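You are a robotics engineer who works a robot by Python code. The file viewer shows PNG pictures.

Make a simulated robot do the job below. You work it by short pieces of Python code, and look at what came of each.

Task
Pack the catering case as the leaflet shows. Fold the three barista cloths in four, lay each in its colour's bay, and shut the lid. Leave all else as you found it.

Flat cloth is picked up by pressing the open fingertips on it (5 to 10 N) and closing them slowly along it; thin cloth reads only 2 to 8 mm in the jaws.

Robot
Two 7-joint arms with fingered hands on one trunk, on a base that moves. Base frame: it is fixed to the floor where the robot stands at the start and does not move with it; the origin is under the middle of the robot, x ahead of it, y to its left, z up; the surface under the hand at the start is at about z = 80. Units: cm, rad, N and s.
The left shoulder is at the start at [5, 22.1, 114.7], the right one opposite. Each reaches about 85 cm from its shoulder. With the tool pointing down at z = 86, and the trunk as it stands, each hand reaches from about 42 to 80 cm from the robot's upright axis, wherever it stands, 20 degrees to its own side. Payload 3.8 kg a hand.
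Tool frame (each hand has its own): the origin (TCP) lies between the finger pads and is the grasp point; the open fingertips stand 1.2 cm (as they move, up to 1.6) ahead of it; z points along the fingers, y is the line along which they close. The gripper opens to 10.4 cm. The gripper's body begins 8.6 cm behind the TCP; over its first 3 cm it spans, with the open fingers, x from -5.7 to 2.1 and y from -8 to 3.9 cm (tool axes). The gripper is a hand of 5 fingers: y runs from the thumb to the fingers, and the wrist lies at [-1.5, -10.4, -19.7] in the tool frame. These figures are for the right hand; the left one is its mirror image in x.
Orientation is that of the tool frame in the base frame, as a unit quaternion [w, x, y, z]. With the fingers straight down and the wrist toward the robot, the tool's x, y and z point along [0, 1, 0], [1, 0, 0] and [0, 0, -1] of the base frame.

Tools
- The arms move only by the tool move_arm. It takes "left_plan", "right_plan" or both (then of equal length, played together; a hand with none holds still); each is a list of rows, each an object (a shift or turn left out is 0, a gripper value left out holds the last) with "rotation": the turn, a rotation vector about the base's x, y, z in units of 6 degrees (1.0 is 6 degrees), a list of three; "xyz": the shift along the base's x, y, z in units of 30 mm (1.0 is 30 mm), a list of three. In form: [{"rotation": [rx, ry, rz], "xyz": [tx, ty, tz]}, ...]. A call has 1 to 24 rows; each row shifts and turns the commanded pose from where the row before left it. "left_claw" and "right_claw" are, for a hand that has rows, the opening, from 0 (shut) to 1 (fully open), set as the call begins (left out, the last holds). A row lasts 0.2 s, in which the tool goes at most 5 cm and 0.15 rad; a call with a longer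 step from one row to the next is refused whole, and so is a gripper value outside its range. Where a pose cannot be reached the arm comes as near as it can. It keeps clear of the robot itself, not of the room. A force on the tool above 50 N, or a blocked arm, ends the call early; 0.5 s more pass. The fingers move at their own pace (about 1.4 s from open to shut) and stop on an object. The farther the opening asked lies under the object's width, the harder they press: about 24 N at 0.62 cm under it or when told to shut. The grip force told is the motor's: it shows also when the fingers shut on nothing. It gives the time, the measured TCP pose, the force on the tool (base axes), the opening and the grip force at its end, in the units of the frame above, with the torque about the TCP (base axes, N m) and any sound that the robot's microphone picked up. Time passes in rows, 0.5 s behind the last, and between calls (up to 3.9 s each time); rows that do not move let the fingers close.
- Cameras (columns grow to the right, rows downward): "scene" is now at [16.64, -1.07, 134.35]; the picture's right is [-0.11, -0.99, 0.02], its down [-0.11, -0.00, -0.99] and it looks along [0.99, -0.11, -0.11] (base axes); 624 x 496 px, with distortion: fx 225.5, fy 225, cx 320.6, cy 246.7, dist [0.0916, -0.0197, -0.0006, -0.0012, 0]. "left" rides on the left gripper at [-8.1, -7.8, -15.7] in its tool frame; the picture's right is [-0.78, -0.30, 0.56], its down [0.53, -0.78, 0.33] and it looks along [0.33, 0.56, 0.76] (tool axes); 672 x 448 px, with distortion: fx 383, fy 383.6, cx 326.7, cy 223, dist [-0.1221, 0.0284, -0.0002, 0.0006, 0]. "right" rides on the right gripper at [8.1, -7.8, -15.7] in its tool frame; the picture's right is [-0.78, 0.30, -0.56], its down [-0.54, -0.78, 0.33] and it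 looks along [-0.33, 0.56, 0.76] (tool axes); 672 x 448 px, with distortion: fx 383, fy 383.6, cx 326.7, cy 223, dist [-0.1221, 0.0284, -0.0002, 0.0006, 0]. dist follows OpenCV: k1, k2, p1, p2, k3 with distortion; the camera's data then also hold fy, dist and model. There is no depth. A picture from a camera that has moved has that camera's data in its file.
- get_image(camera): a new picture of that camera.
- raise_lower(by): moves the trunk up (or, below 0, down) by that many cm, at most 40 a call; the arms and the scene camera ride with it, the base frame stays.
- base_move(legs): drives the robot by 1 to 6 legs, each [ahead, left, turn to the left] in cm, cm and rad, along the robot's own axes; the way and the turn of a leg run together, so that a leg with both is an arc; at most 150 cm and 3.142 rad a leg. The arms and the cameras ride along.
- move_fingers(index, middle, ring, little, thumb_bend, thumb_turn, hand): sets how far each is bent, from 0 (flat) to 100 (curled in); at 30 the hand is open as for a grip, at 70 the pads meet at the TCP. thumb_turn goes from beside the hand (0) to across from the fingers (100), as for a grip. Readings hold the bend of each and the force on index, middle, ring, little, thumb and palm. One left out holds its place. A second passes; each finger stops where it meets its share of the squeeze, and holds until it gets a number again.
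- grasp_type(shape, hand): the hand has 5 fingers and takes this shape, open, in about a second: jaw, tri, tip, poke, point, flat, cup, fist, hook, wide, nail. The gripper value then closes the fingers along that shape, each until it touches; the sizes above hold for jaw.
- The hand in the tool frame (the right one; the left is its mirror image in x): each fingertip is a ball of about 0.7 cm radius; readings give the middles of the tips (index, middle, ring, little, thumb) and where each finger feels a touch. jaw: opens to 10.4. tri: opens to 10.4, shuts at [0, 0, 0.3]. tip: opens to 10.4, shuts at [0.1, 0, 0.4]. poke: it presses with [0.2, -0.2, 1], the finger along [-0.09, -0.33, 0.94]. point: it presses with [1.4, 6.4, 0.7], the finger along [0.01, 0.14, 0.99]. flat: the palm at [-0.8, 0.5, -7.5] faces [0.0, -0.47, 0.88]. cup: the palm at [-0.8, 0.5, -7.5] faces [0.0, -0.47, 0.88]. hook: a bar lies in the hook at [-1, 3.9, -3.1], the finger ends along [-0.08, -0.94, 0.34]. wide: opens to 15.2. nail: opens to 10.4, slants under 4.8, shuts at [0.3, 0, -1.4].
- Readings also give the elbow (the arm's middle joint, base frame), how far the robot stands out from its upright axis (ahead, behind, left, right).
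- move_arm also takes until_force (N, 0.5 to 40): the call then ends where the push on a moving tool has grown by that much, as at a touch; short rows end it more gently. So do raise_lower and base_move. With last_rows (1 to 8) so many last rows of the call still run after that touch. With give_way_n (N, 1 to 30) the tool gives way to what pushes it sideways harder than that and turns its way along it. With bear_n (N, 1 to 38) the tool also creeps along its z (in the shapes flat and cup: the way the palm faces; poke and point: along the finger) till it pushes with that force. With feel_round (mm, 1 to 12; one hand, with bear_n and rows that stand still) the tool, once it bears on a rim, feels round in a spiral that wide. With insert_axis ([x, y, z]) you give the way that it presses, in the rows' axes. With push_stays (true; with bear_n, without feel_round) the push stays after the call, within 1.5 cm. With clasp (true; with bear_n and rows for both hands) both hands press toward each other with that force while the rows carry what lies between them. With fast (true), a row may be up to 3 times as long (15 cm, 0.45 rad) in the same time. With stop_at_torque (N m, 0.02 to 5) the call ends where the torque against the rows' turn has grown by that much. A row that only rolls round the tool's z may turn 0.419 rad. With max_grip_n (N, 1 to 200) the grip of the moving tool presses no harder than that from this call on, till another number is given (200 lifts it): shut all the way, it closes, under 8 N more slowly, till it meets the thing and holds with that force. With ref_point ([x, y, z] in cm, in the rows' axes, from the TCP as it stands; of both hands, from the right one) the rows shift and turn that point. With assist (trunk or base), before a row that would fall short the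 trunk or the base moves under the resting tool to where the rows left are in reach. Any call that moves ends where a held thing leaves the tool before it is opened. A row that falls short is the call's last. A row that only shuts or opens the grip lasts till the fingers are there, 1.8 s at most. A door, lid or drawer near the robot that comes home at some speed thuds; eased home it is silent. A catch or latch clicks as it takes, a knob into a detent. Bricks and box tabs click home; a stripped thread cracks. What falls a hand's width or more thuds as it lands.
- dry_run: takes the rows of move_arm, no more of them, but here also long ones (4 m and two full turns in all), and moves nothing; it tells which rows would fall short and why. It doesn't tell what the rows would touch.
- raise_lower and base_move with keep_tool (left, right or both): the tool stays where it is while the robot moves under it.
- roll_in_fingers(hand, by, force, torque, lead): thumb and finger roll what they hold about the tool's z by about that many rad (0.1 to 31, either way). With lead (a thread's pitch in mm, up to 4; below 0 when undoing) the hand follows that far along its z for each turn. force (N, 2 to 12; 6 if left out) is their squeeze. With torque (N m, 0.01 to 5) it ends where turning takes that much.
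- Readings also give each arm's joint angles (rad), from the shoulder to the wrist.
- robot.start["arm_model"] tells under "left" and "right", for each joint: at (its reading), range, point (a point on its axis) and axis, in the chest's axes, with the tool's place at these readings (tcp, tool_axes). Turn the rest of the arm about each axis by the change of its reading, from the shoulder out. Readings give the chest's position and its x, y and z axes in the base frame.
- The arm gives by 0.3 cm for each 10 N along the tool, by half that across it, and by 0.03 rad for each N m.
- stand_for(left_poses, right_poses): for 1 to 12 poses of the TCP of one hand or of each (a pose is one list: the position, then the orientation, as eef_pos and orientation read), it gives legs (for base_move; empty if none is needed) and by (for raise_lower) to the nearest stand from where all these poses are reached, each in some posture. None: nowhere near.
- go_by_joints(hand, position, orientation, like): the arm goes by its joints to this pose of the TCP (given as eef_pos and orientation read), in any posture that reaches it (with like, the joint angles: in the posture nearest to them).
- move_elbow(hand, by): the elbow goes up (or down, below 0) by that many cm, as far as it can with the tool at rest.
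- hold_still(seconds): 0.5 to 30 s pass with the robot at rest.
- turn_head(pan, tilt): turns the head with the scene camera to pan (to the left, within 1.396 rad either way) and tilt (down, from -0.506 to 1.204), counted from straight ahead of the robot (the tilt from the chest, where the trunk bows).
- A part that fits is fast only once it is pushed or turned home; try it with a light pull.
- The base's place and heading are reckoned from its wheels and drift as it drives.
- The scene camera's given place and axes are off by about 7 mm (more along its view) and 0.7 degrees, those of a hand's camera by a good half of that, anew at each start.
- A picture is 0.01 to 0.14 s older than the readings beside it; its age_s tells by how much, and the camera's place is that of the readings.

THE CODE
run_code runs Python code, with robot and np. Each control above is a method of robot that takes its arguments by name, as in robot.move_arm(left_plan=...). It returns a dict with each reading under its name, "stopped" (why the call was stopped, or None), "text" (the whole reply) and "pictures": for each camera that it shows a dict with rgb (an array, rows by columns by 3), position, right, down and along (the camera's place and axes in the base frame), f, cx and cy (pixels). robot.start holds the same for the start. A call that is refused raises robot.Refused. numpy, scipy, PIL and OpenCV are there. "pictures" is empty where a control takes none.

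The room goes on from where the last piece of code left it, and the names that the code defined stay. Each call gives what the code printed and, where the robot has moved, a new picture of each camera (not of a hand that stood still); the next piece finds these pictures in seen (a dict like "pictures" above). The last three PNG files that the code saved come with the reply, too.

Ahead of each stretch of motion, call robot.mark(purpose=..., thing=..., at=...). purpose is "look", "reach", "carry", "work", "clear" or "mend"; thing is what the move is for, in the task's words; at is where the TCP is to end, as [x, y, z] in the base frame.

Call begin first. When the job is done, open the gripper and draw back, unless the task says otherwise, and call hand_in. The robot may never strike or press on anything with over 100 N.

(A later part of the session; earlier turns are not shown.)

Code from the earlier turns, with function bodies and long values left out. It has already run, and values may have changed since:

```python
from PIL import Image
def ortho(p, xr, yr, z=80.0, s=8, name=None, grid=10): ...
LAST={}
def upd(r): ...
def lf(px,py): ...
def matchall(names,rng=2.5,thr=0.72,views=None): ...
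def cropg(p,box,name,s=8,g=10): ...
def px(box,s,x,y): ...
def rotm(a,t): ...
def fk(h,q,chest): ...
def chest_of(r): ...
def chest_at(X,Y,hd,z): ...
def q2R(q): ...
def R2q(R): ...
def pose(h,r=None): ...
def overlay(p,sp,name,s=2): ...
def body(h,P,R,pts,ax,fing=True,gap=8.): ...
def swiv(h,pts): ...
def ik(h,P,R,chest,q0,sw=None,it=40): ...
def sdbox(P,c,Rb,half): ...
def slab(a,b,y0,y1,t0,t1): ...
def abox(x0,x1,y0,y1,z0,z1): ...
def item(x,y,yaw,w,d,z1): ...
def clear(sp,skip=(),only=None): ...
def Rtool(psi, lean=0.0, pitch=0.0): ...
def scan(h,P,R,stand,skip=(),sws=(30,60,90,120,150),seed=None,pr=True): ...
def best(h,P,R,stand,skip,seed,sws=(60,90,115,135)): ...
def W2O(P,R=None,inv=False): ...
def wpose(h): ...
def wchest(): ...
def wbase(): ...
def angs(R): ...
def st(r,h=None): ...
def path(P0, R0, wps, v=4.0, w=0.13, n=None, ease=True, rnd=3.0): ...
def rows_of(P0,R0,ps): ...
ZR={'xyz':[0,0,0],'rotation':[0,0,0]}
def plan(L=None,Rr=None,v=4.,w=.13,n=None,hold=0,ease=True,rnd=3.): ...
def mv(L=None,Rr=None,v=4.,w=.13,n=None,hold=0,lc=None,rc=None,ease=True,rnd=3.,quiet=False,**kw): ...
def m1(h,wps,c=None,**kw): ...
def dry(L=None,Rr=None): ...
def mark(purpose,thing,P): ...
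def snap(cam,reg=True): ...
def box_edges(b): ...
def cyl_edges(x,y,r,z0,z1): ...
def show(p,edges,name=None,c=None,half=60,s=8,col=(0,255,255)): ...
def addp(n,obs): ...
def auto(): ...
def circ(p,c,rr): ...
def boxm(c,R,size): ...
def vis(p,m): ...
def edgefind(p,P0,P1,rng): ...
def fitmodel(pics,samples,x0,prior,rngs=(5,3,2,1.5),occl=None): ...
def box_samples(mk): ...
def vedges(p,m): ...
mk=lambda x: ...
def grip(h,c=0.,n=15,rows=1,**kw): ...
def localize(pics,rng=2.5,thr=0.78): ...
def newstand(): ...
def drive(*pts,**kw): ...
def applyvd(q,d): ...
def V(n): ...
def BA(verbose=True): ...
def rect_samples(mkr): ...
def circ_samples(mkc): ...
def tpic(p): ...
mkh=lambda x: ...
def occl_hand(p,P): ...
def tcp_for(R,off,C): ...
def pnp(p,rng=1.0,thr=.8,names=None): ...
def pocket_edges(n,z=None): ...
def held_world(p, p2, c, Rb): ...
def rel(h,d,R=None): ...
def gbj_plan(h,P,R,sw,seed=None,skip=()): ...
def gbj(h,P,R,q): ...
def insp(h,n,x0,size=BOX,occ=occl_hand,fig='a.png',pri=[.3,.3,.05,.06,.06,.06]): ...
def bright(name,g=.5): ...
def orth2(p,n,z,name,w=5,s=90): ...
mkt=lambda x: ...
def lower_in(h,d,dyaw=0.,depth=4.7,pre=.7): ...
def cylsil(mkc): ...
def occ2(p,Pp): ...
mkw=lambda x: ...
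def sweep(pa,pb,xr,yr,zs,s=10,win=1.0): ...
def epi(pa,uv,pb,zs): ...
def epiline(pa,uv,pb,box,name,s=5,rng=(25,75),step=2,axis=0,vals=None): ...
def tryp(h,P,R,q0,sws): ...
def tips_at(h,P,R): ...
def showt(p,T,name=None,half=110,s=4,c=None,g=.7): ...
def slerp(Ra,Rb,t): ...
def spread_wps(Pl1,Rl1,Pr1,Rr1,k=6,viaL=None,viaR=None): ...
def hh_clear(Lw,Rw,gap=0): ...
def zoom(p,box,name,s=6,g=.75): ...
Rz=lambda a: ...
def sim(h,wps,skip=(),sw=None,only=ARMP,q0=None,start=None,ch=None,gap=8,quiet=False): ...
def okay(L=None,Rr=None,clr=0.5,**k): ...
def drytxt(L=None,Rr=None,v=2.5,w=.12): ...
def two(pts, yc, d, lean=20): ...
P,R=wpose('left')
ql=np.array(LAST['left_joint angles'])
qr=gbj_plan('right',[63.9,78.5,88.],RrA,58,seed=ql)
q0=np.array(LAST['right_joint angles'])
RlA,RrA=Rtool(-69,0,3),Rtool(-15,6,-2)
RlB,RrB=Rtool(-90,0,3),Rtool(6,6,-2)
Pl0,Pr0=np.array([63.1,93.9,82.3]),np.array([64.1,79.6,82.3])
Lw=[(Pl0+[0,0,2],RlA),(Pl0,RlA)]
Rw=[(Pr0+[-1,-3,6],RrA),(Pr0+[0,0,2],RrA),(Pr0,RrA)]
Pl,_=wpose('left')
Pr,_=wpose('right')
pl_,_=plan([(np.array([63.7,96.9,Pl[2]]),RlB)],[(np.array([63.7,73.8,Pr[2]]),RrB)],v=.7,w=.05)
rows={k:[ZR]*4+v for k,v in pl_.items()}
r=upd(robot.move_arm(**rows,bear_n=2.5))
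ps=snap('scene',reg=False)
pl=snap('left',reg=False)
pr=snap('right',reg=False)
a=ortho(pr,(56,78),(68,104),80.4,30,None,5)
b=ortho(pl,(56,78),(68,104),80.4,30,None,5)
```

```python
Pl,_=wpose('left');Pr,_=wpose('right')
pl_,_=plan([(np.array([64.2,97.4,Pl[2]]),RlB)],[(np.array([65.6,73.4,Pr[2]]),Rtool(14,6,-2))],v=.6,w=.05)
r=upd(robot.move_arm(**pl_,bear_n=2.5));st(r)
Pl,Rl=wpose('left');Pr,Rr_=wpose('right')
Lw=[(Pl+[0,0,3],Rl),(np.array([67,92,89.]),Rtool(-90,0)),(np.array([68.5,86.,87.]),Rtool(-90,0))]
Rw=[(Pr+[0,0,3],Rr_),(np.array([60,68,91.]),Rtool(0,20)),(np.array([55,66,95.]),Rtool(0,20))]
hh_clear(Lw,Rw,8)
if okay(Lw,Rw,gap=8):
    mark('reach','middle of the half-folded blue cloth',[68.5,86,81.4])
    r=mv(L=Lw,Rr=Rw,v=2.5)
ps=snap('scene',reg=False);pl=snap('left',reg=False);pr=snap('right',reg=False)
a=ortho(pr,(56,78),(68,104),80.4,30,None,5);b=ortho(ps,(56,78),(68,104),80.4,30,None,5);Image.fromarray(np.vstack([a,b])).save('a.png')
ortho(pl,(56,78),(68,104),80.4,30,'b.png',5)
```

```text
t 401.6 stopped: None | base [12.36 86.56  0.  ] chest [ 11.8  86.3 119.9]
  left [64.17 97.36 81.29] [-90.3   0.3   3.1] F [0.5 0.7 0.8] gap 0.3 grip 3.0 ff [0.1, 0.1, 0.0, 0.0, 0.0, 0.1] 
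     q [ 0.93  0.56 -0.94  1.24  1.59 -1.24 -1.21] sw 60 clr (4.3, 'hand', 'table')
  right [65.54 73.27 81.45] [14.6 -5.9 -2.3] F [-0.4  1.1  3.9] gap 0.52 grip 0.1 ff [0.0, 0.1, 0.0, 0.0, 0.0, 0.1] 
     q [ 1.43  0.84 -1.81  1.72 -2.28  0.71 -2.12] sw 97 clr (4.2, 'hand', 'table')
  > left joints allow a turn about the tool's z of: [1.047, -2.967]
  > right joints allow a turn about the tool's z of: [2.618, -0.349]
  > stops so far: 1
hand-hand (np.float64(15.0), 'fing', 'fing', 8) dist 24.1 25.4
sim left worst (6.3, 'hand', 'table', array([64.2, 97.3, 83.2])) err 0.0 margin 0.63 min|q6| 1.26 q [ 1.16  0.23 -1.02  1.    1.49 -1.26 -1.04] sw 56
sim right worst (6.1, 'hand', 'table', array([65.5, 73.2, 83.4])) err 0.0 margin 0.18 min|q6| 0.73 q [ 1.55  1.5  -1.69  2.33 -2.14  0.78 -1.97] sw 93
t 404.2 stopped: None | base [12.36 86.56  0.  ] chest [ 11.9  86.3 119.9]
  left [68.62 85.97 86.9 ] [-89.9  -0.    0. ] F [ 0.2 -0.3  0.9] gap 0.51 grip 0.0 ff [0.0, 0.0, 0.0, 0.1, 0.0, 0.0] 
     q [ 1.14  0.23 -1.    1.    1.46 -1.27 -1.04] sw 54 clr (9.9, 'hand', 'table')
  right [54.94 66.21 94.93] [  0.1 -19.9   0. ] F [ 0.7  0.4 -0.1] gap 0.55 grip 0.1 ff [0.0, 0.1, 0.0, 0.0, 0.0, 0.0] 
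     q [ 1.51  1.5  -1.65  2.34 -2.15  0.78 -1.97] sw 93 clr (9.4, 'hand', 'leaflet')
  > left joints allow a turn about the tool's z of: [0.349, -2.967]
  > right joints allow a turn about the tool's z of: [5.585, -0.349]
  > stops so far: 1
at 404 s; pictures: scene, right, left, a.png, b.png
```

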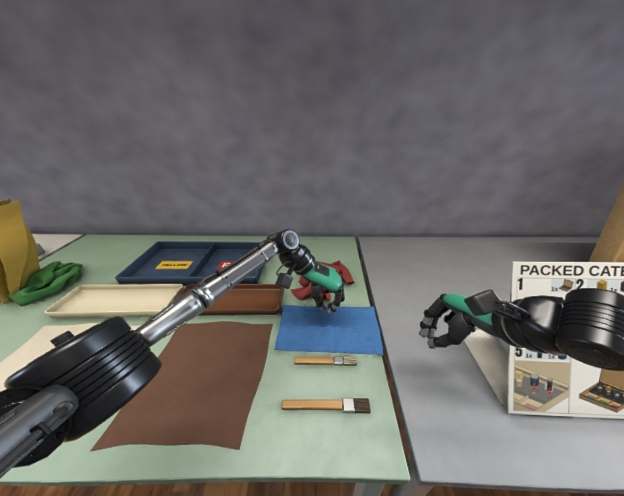

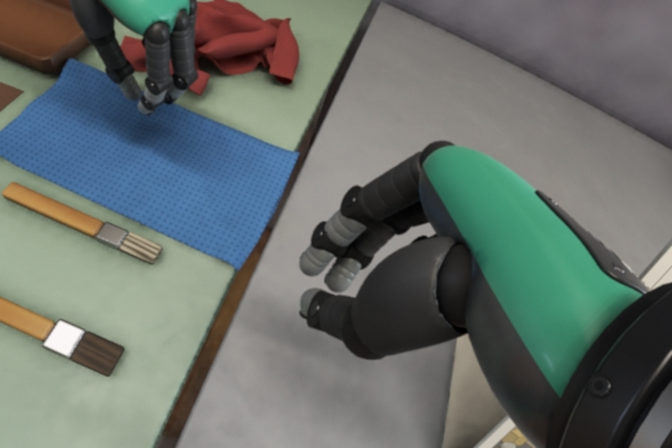

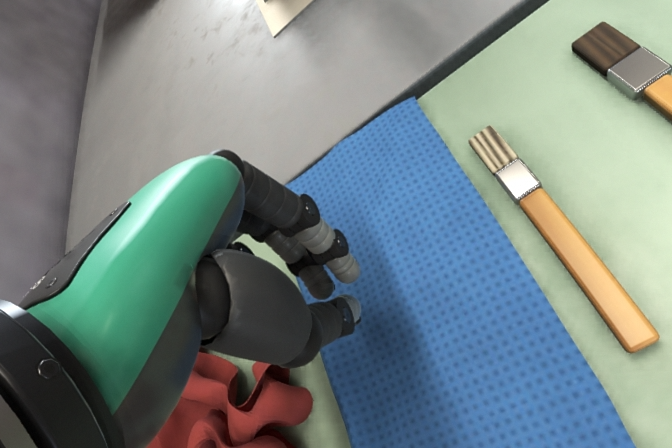

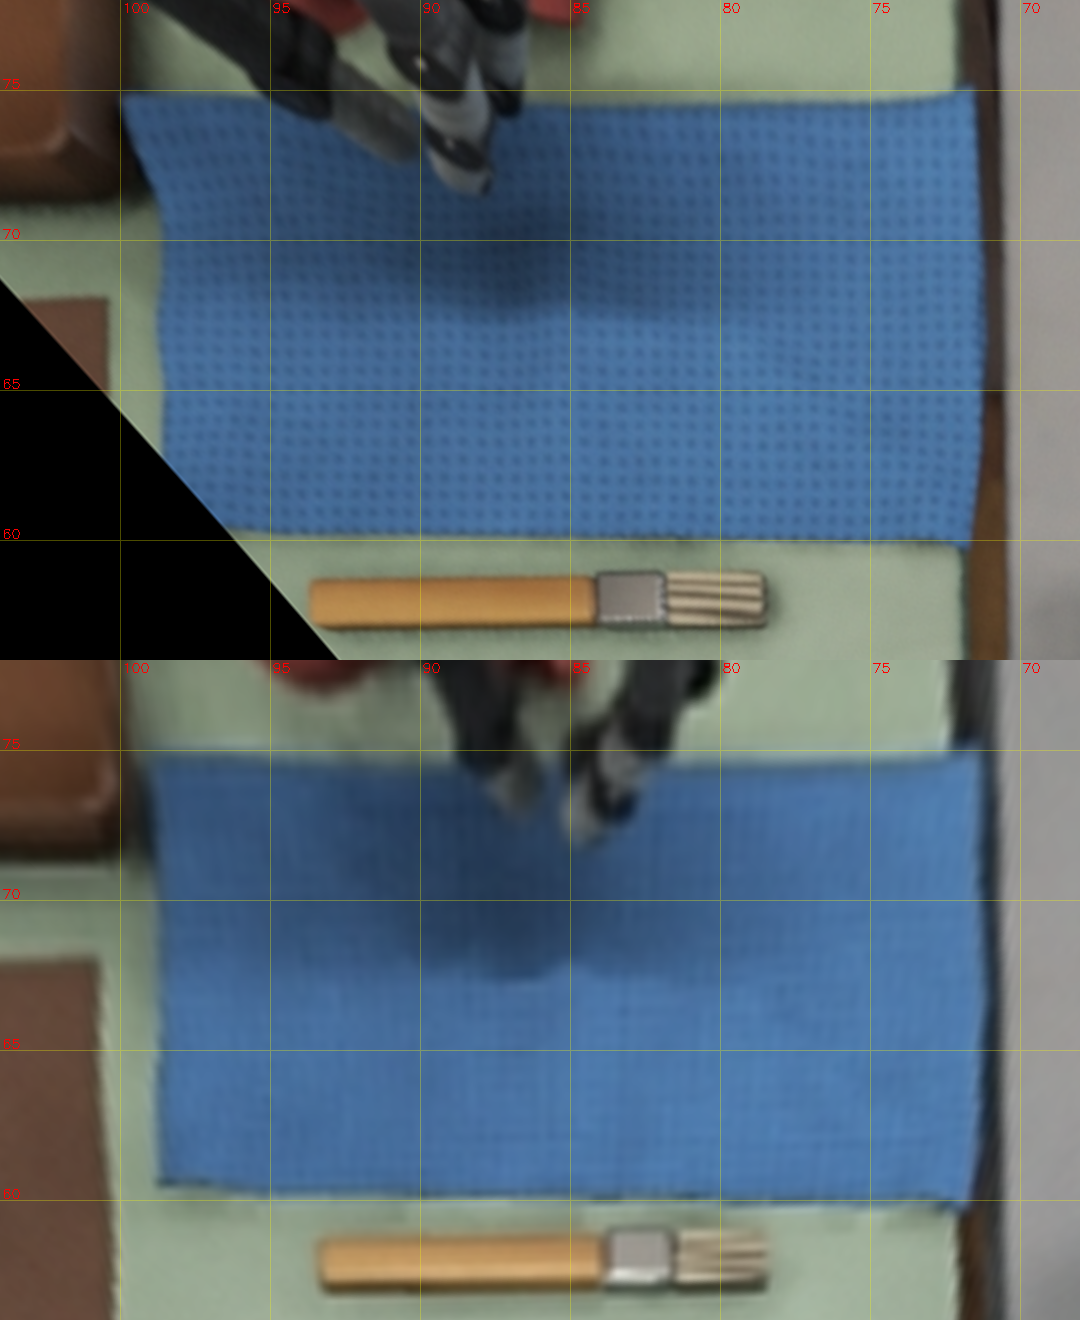

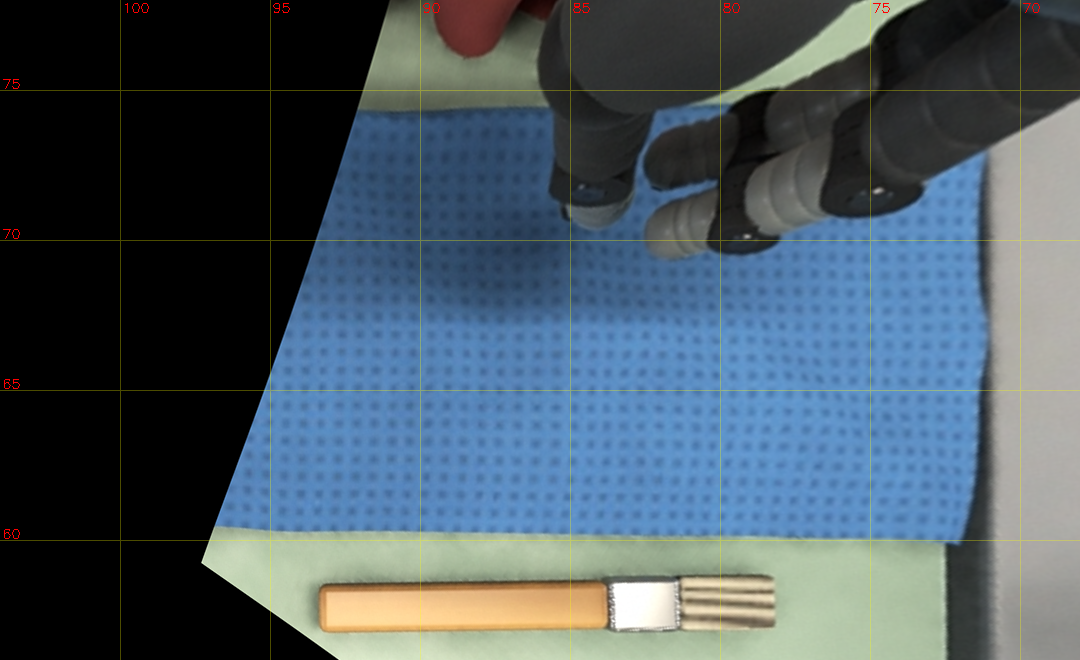

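```python
Rl=Rtool(-90,0,1);P0=np.array([68.3,85.05,81.9])
r=m1('left',[(P0+[0,0,3],Rl),(P0,Rl)],c=.88,v=1.1)
r=upd(robot.move_arm(left_plan=[ZR]*4,bear_n=5));st(r,'left');print(LAST['left_fingertips'])
r=upd(robot.move_arm(left_plan=[ZR]*9,left_claw=.2,max_grip_n=7,bear_n=5));st(r,'left');print(LAST['left_fingertips'])
ps=snap('scene',reg=False);pl=snap('left',reg=False);pr=snap('right',reg=False)
zoom(ps,(240,270,410,380),'s.png',8);zoom(pr,(0,20,320,290),'r.png',4);zoom(pl,(200,60,600,448),'l.png',3)
```

```text
t 405.9 stopped: None | base [12.36 86.56  0.  ] chest [ 11.9  86.3 119.9]
  left [68.31 85.05 81.78] [-90.    0.2   0.4] F [ 0.1  0.7 -0.2] gap 9.18 grip 0.1 ff [0.1, 0.1, 0.0, 0.0, 0.0, 0.0] 
     q [ 1.09  0.17 -1.    0.89  1.44 -1.2  -1.13] sw 53 clr (4.8, 'hand', 'table')
  > left joints allow a turn about the tool's z of: [0.349, -2.967]
  > stops so far: 1
t 407.0 stopped: None | base [12.36 86.56  0.  ] chest [ 11.7  86.4 119.8]
  left [68.16 85.08 81.13] [-89.9   0.1   0.6] F [-0.8  0.1  3.9] gap 9.17 grip 0.0 ff [0.0, 0.1, 0.0, 0.1, 0.1, 0.0] 
     q [ 1.08  0.16 -1.    0.87  1.44 -1.19 -1.15] sw 52 clr (4.2, 'hand', 'table')
  > left joints allow a turn about the tool's z of: [0.349, -2.793]
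  > stops so far: 1
[[-0.74, 5.39, 0.4], [0.88, 5.19, 0.46], [2.5, -0.72, -5.53], [3.57, -0.83, -6.21], [0.02, -5.35, 0.33]]
t 409.3 stopped: None | base [12.36 86.56 -0.  ] chest [ 11.7  86.3 119.8]
  left [68.3  84.91 81.25] [-89.9  -0.    0.7] F [ 0.3 -0.9  5. ] gap 1.58 grip 2.5 ff [0.0, 0.0, 0.0, 0.0, 0.0, 0.2] 
     q [ 1.08  0.16 -1.    0.87  1.44 -1.19 -1.15] sw 52 clr (4.1, 'hand', 'table')
  > left joints allow a turn about the tool's z of: [0.349, -2.793]
  > stops so far: 1
[[-0.85, 1.01, 0.35], [0.92, 0.92, 0.3], [2.49, -0.7, -6.29], [3.63, -0.73, -6.77], [-0.16, -1.45, 0.09]]
at 409 s; pictures: scene, left, s.png, r.png, l.png
```

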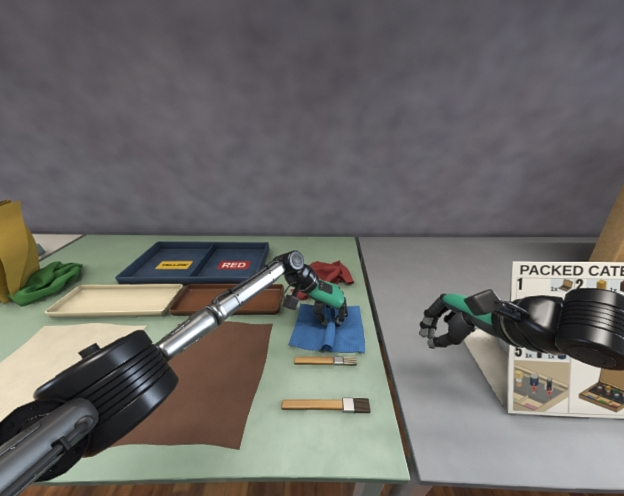

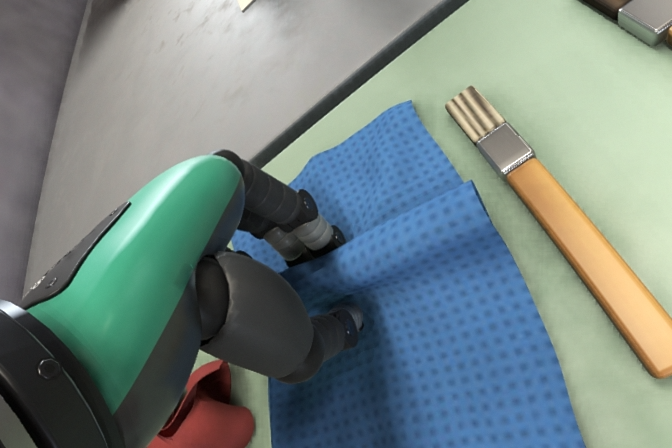

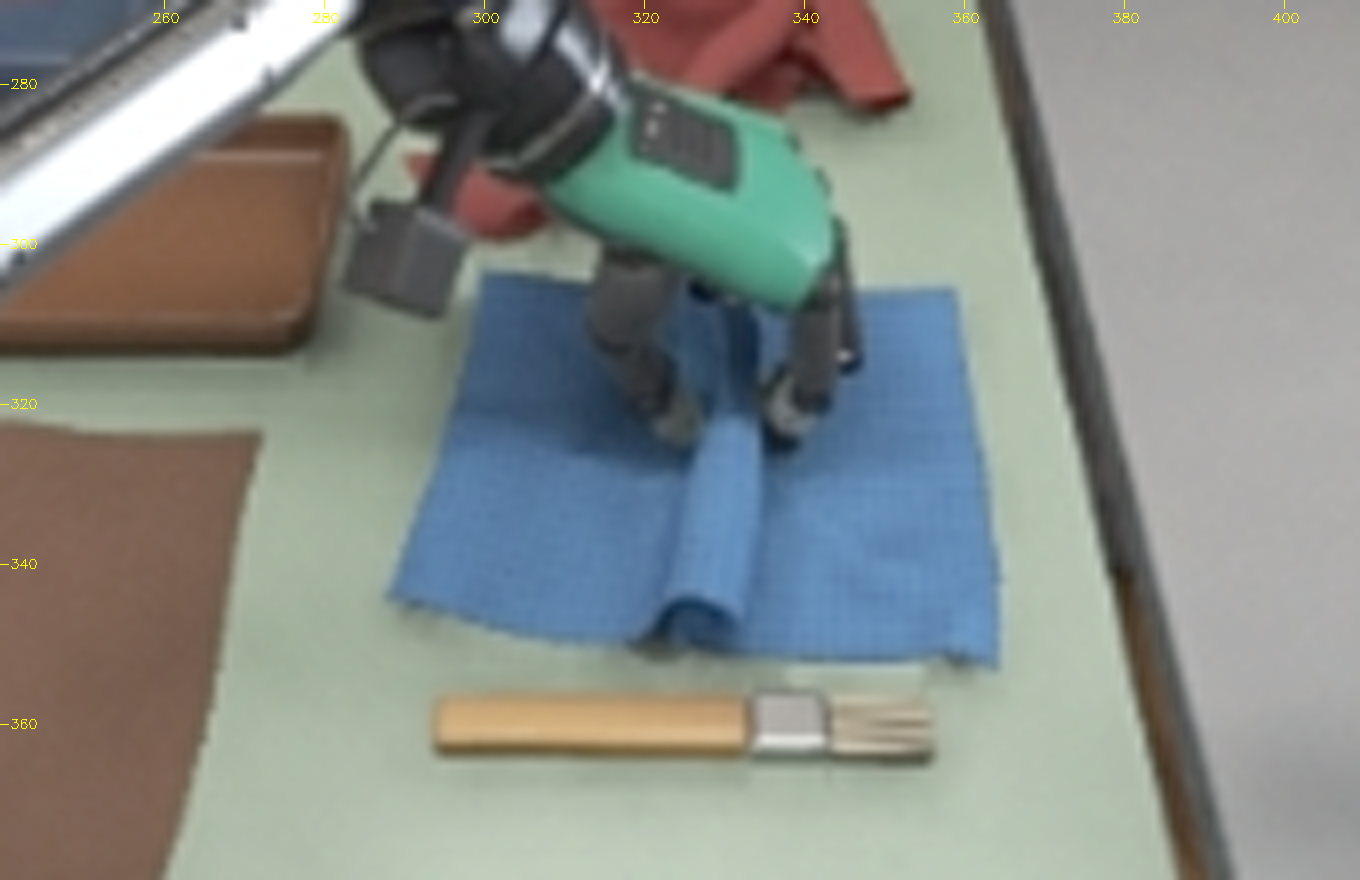

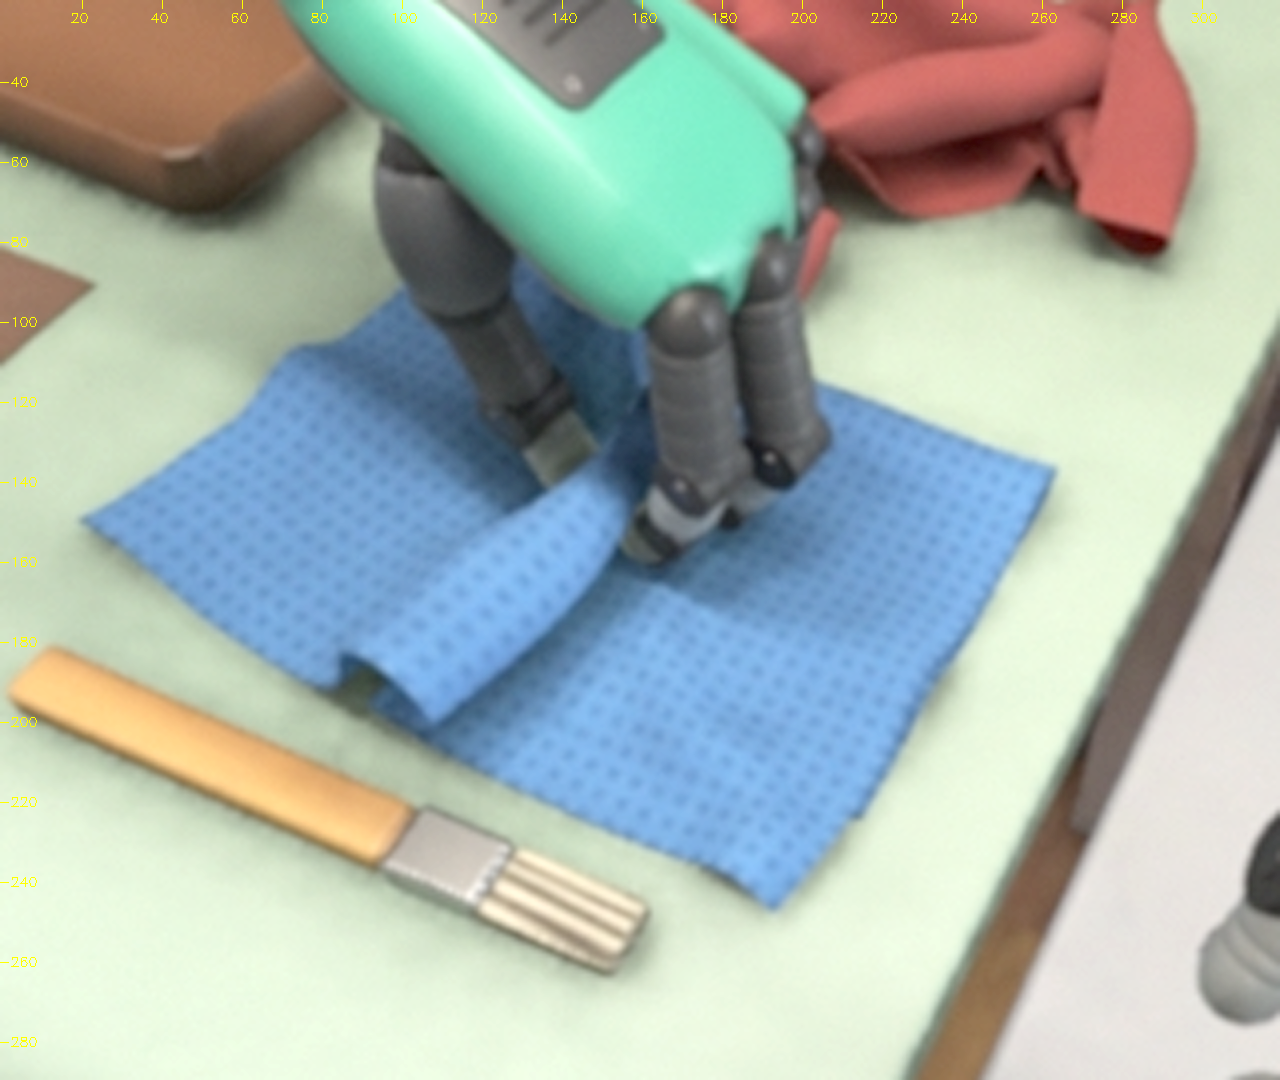

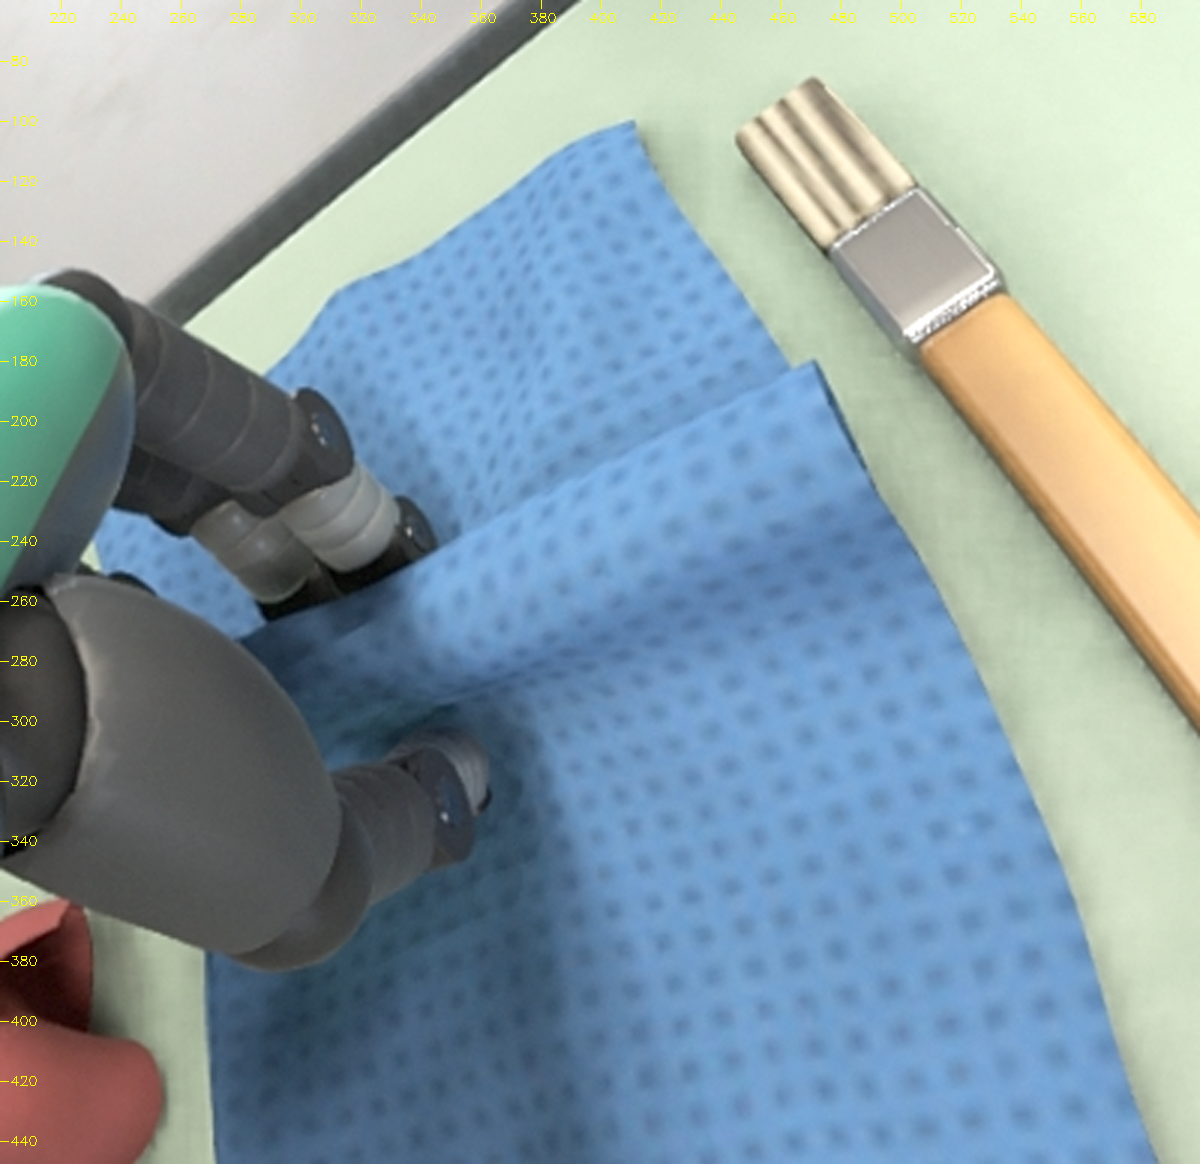

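```python
r=upd(robot.move_arm(left_plan=[ZR]*3,left_claw=0,max_grip_n=20,bear_n=3));st(r,'left');print(LAST['left_fingertips'])
mark('work','blue cloth: second fold',[68.3,85,86])
r=m1('left',[rel('left',(0,0,4))],v=.9);print(LAST['left_fingertips'])
ps=snap('scene',reg=False);pl=snap('left',reg=False);pr=snap('right',reg=False)
zoom(ps,(240,270,410,380),'s.png',8);zoom(pr,(0,20,320,290),'r.png',4);zoom(pl,(200,60,600,448),'l.png',3)
```

```text
t 410.6 stopped: None | base [12.36 86.56 -0.  ] chest [ 11.7  86.3 119.8]
  left [68.29 84.83 81.33] [-89.9  -0.    0.6] F [ 0.6 -0.6  4.9] gap 0.49 grip 19.9 ff [0.0, 0.0, 0.1, 0.0, 0.0, 0.1] 
     q [ 1.08  0.16 -1.    0.87  1.44 -1.19 -1.15] sw 52 clr (4.2, 'hand', 'table')
  > left joints allow a turn about the tool's z of: [0.349, -2.793]
  > stops so far: 1
[[-0.82, 0.47, 0.32], [1.03, 0.36, 0.18], [2.52, -0.46, -6.45], [3.68, -0.45, -7.07], [-0.08, -0.98, 0.15]]
t 412.4 stopped: None | base [12.36 86.56 -0.  ] chest [ 11.9  86.3 120. ]
  left [68.19 85.18 85.07] [-89.9  -0.    0.5] F [-0.1 -0.4  0. ] gap 0.0 grip 19.8 ff [0.1, 0.0, 0.0, 0.0, 0.0, 0.1] 
     q [ 1.11  0.2  -0.99  0.98  1.44 -1.25 -1.06] sw 53 clr (8.2, 'hand', 'table')
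  > left joints allow a turn about the tool's z of: [0.349, -2.967]
  > stops so far: 1
[[-1.1, 0.11, 0.35], [1.39, 0.07, 0.23], [2.52, -0.46, -6.45], [3.68, -0.45, -7.07], [-0.14, -0.85, 0.15]]
at 412 s; pictures: scene, left, s.png, r.png, l.png
```

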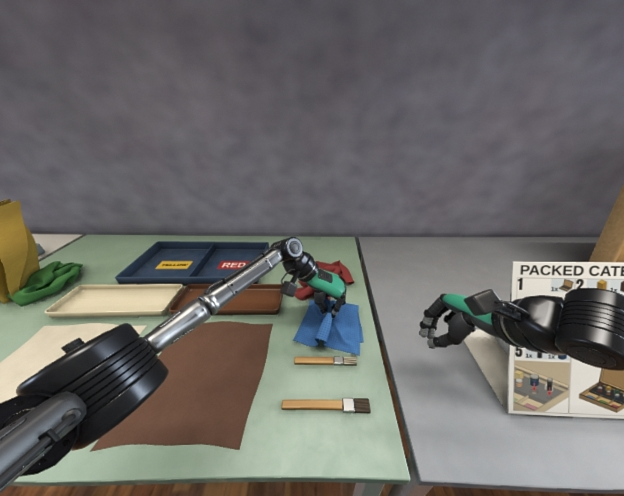

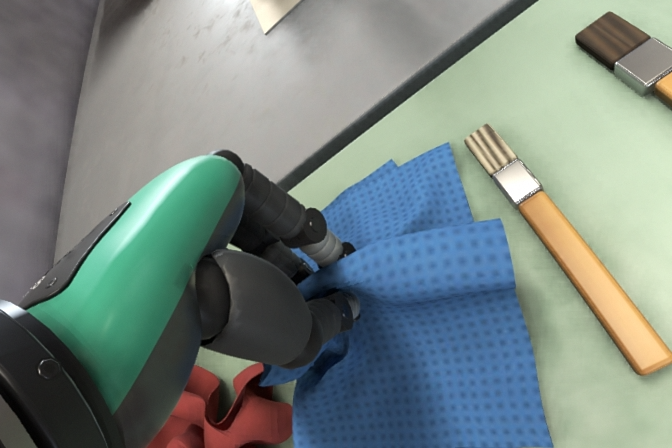

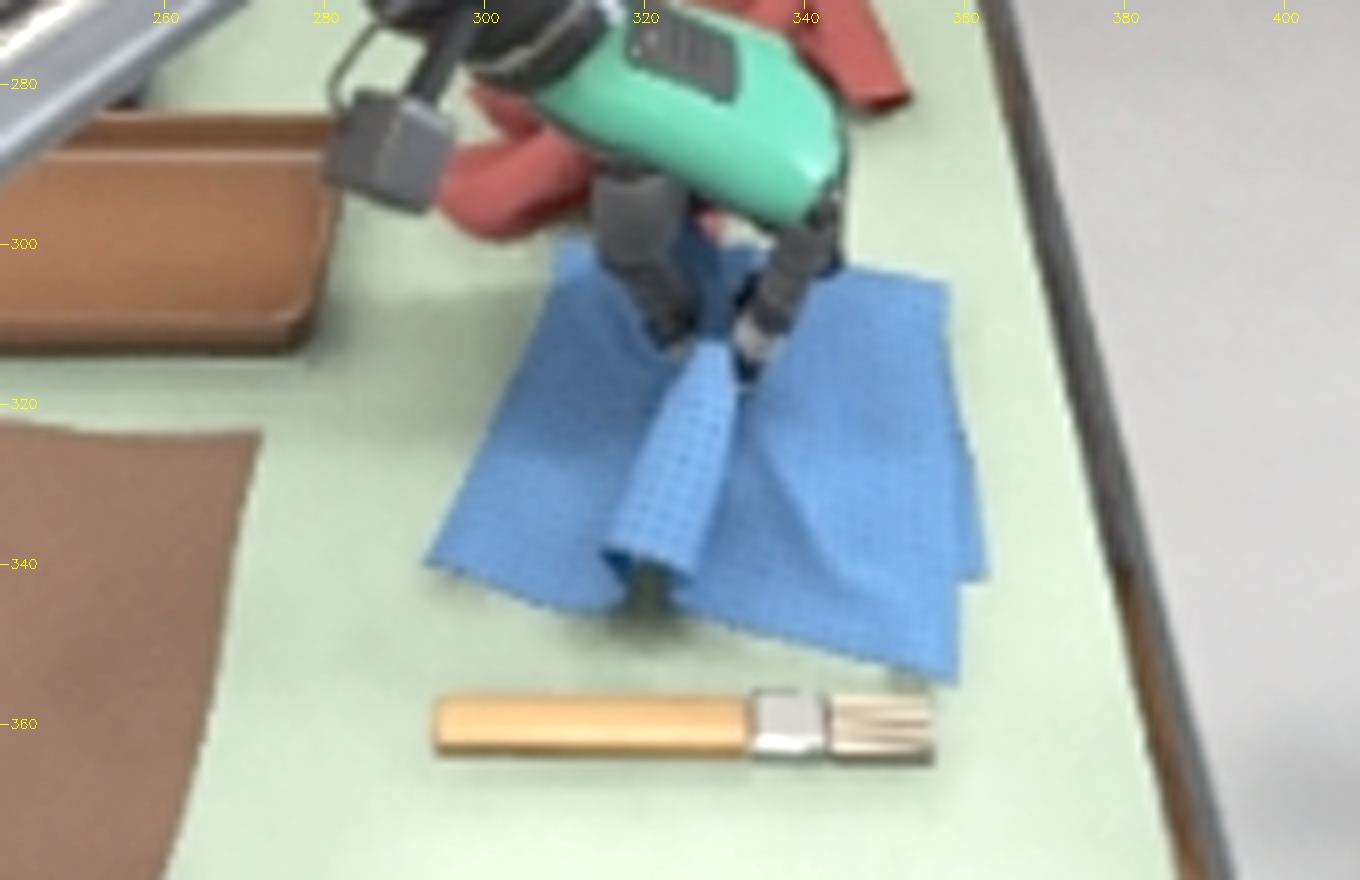

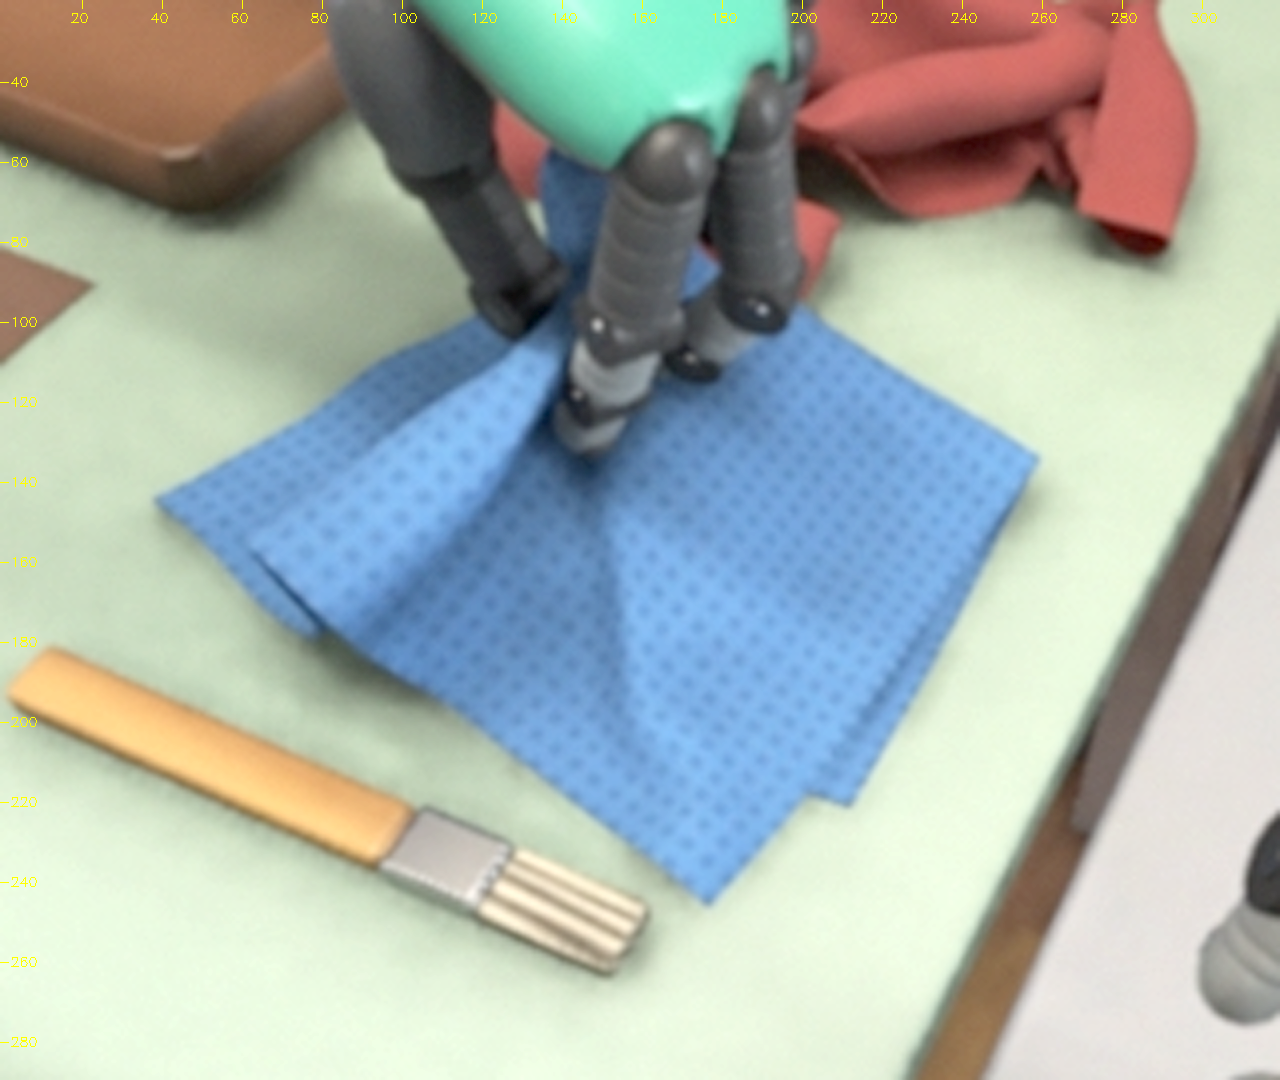

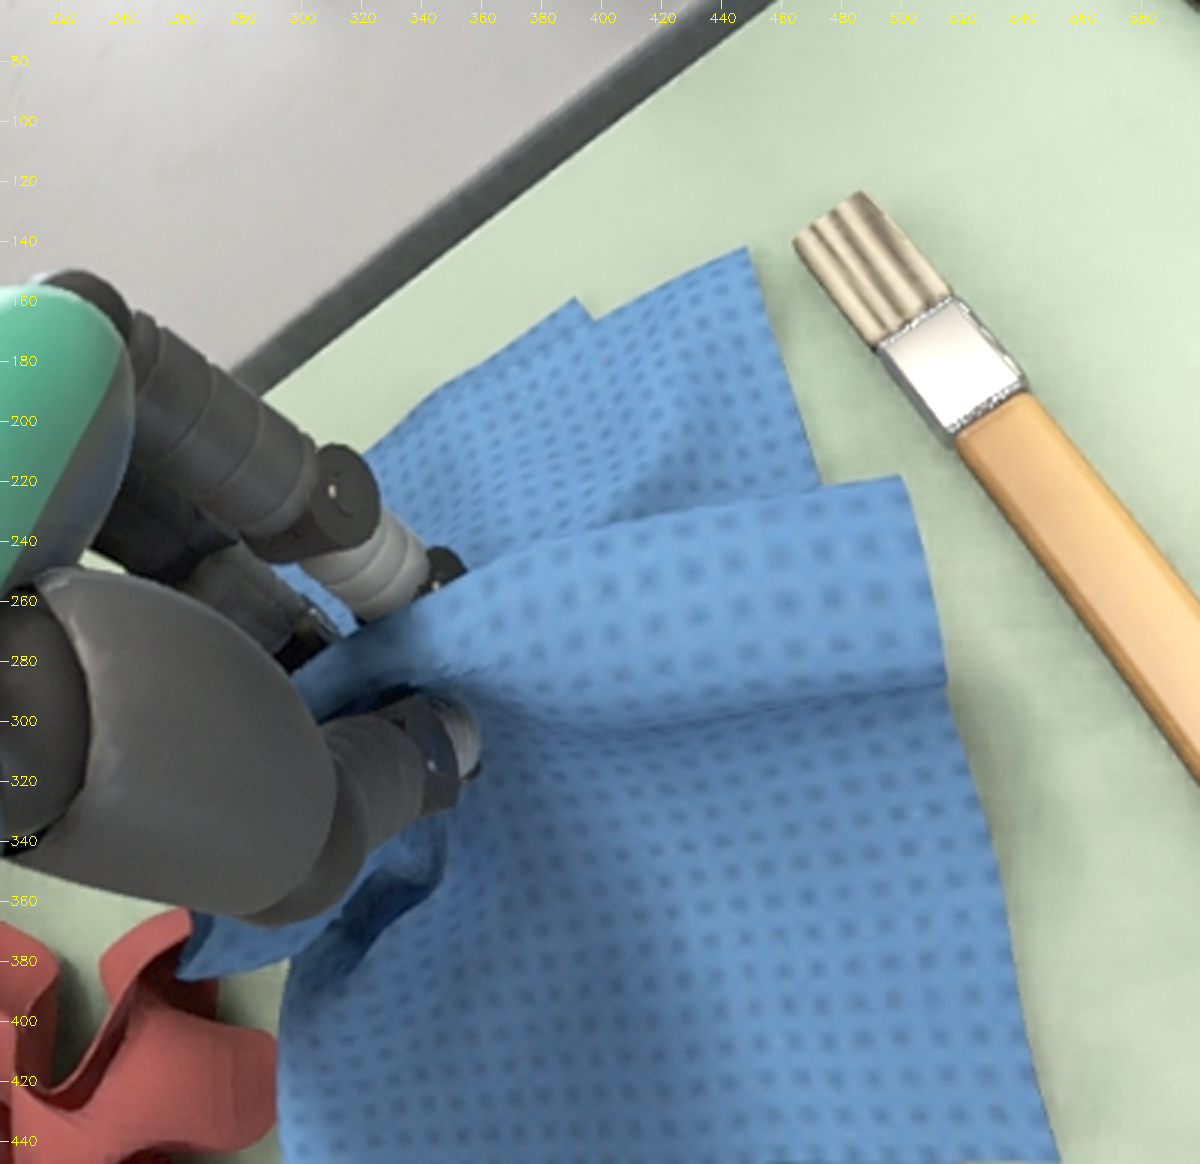

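```python
r=m1('left',[rel('left',(0,0,3))],v=.9);print(LAST['left_fingertips'])
ps=snap('scene',reg=False);pl=snap('left',reg=False);pr=snap('right',reg=False)
zoom(ps,(240,270,410,380),'s.png',8);zoom(pr,(0,20,320,290),'r.png',4);zoom(pl,(200,60,600,448),'l.png',3)
```

```text
t 414.0 stopped: None | base [12.36 86.56 -0.  ] chest [ 11.9  86.3 120. ]
  left [68.26 84.89 87.99] [-90.   -0.    0.5] F [-0.1 -0.6  0.2] gap 0.0 grip 19.4 ff [0.1, 0.0, 0.0, 0.0, 0.0, 0.1] 
     q [ 1.14  0.21 -0.97  1.03  1.44 -1.29 -1.01] sw 52 clr (11.1, 'hand', 'table')
  > left joints allow a turn about the tool's z of: [0.524, -2.967]
  > stops so far: 1
[[-1.1, 0.11, 0.35], [1.39, 0.07, 0.23], [2.52, -0.46, -6.45], [3.68, -0.45, -7.07], [-0.14, -0.85, 0.15]]
at 414 s; pictures: scene, left, s.png, r.png, l.png
```

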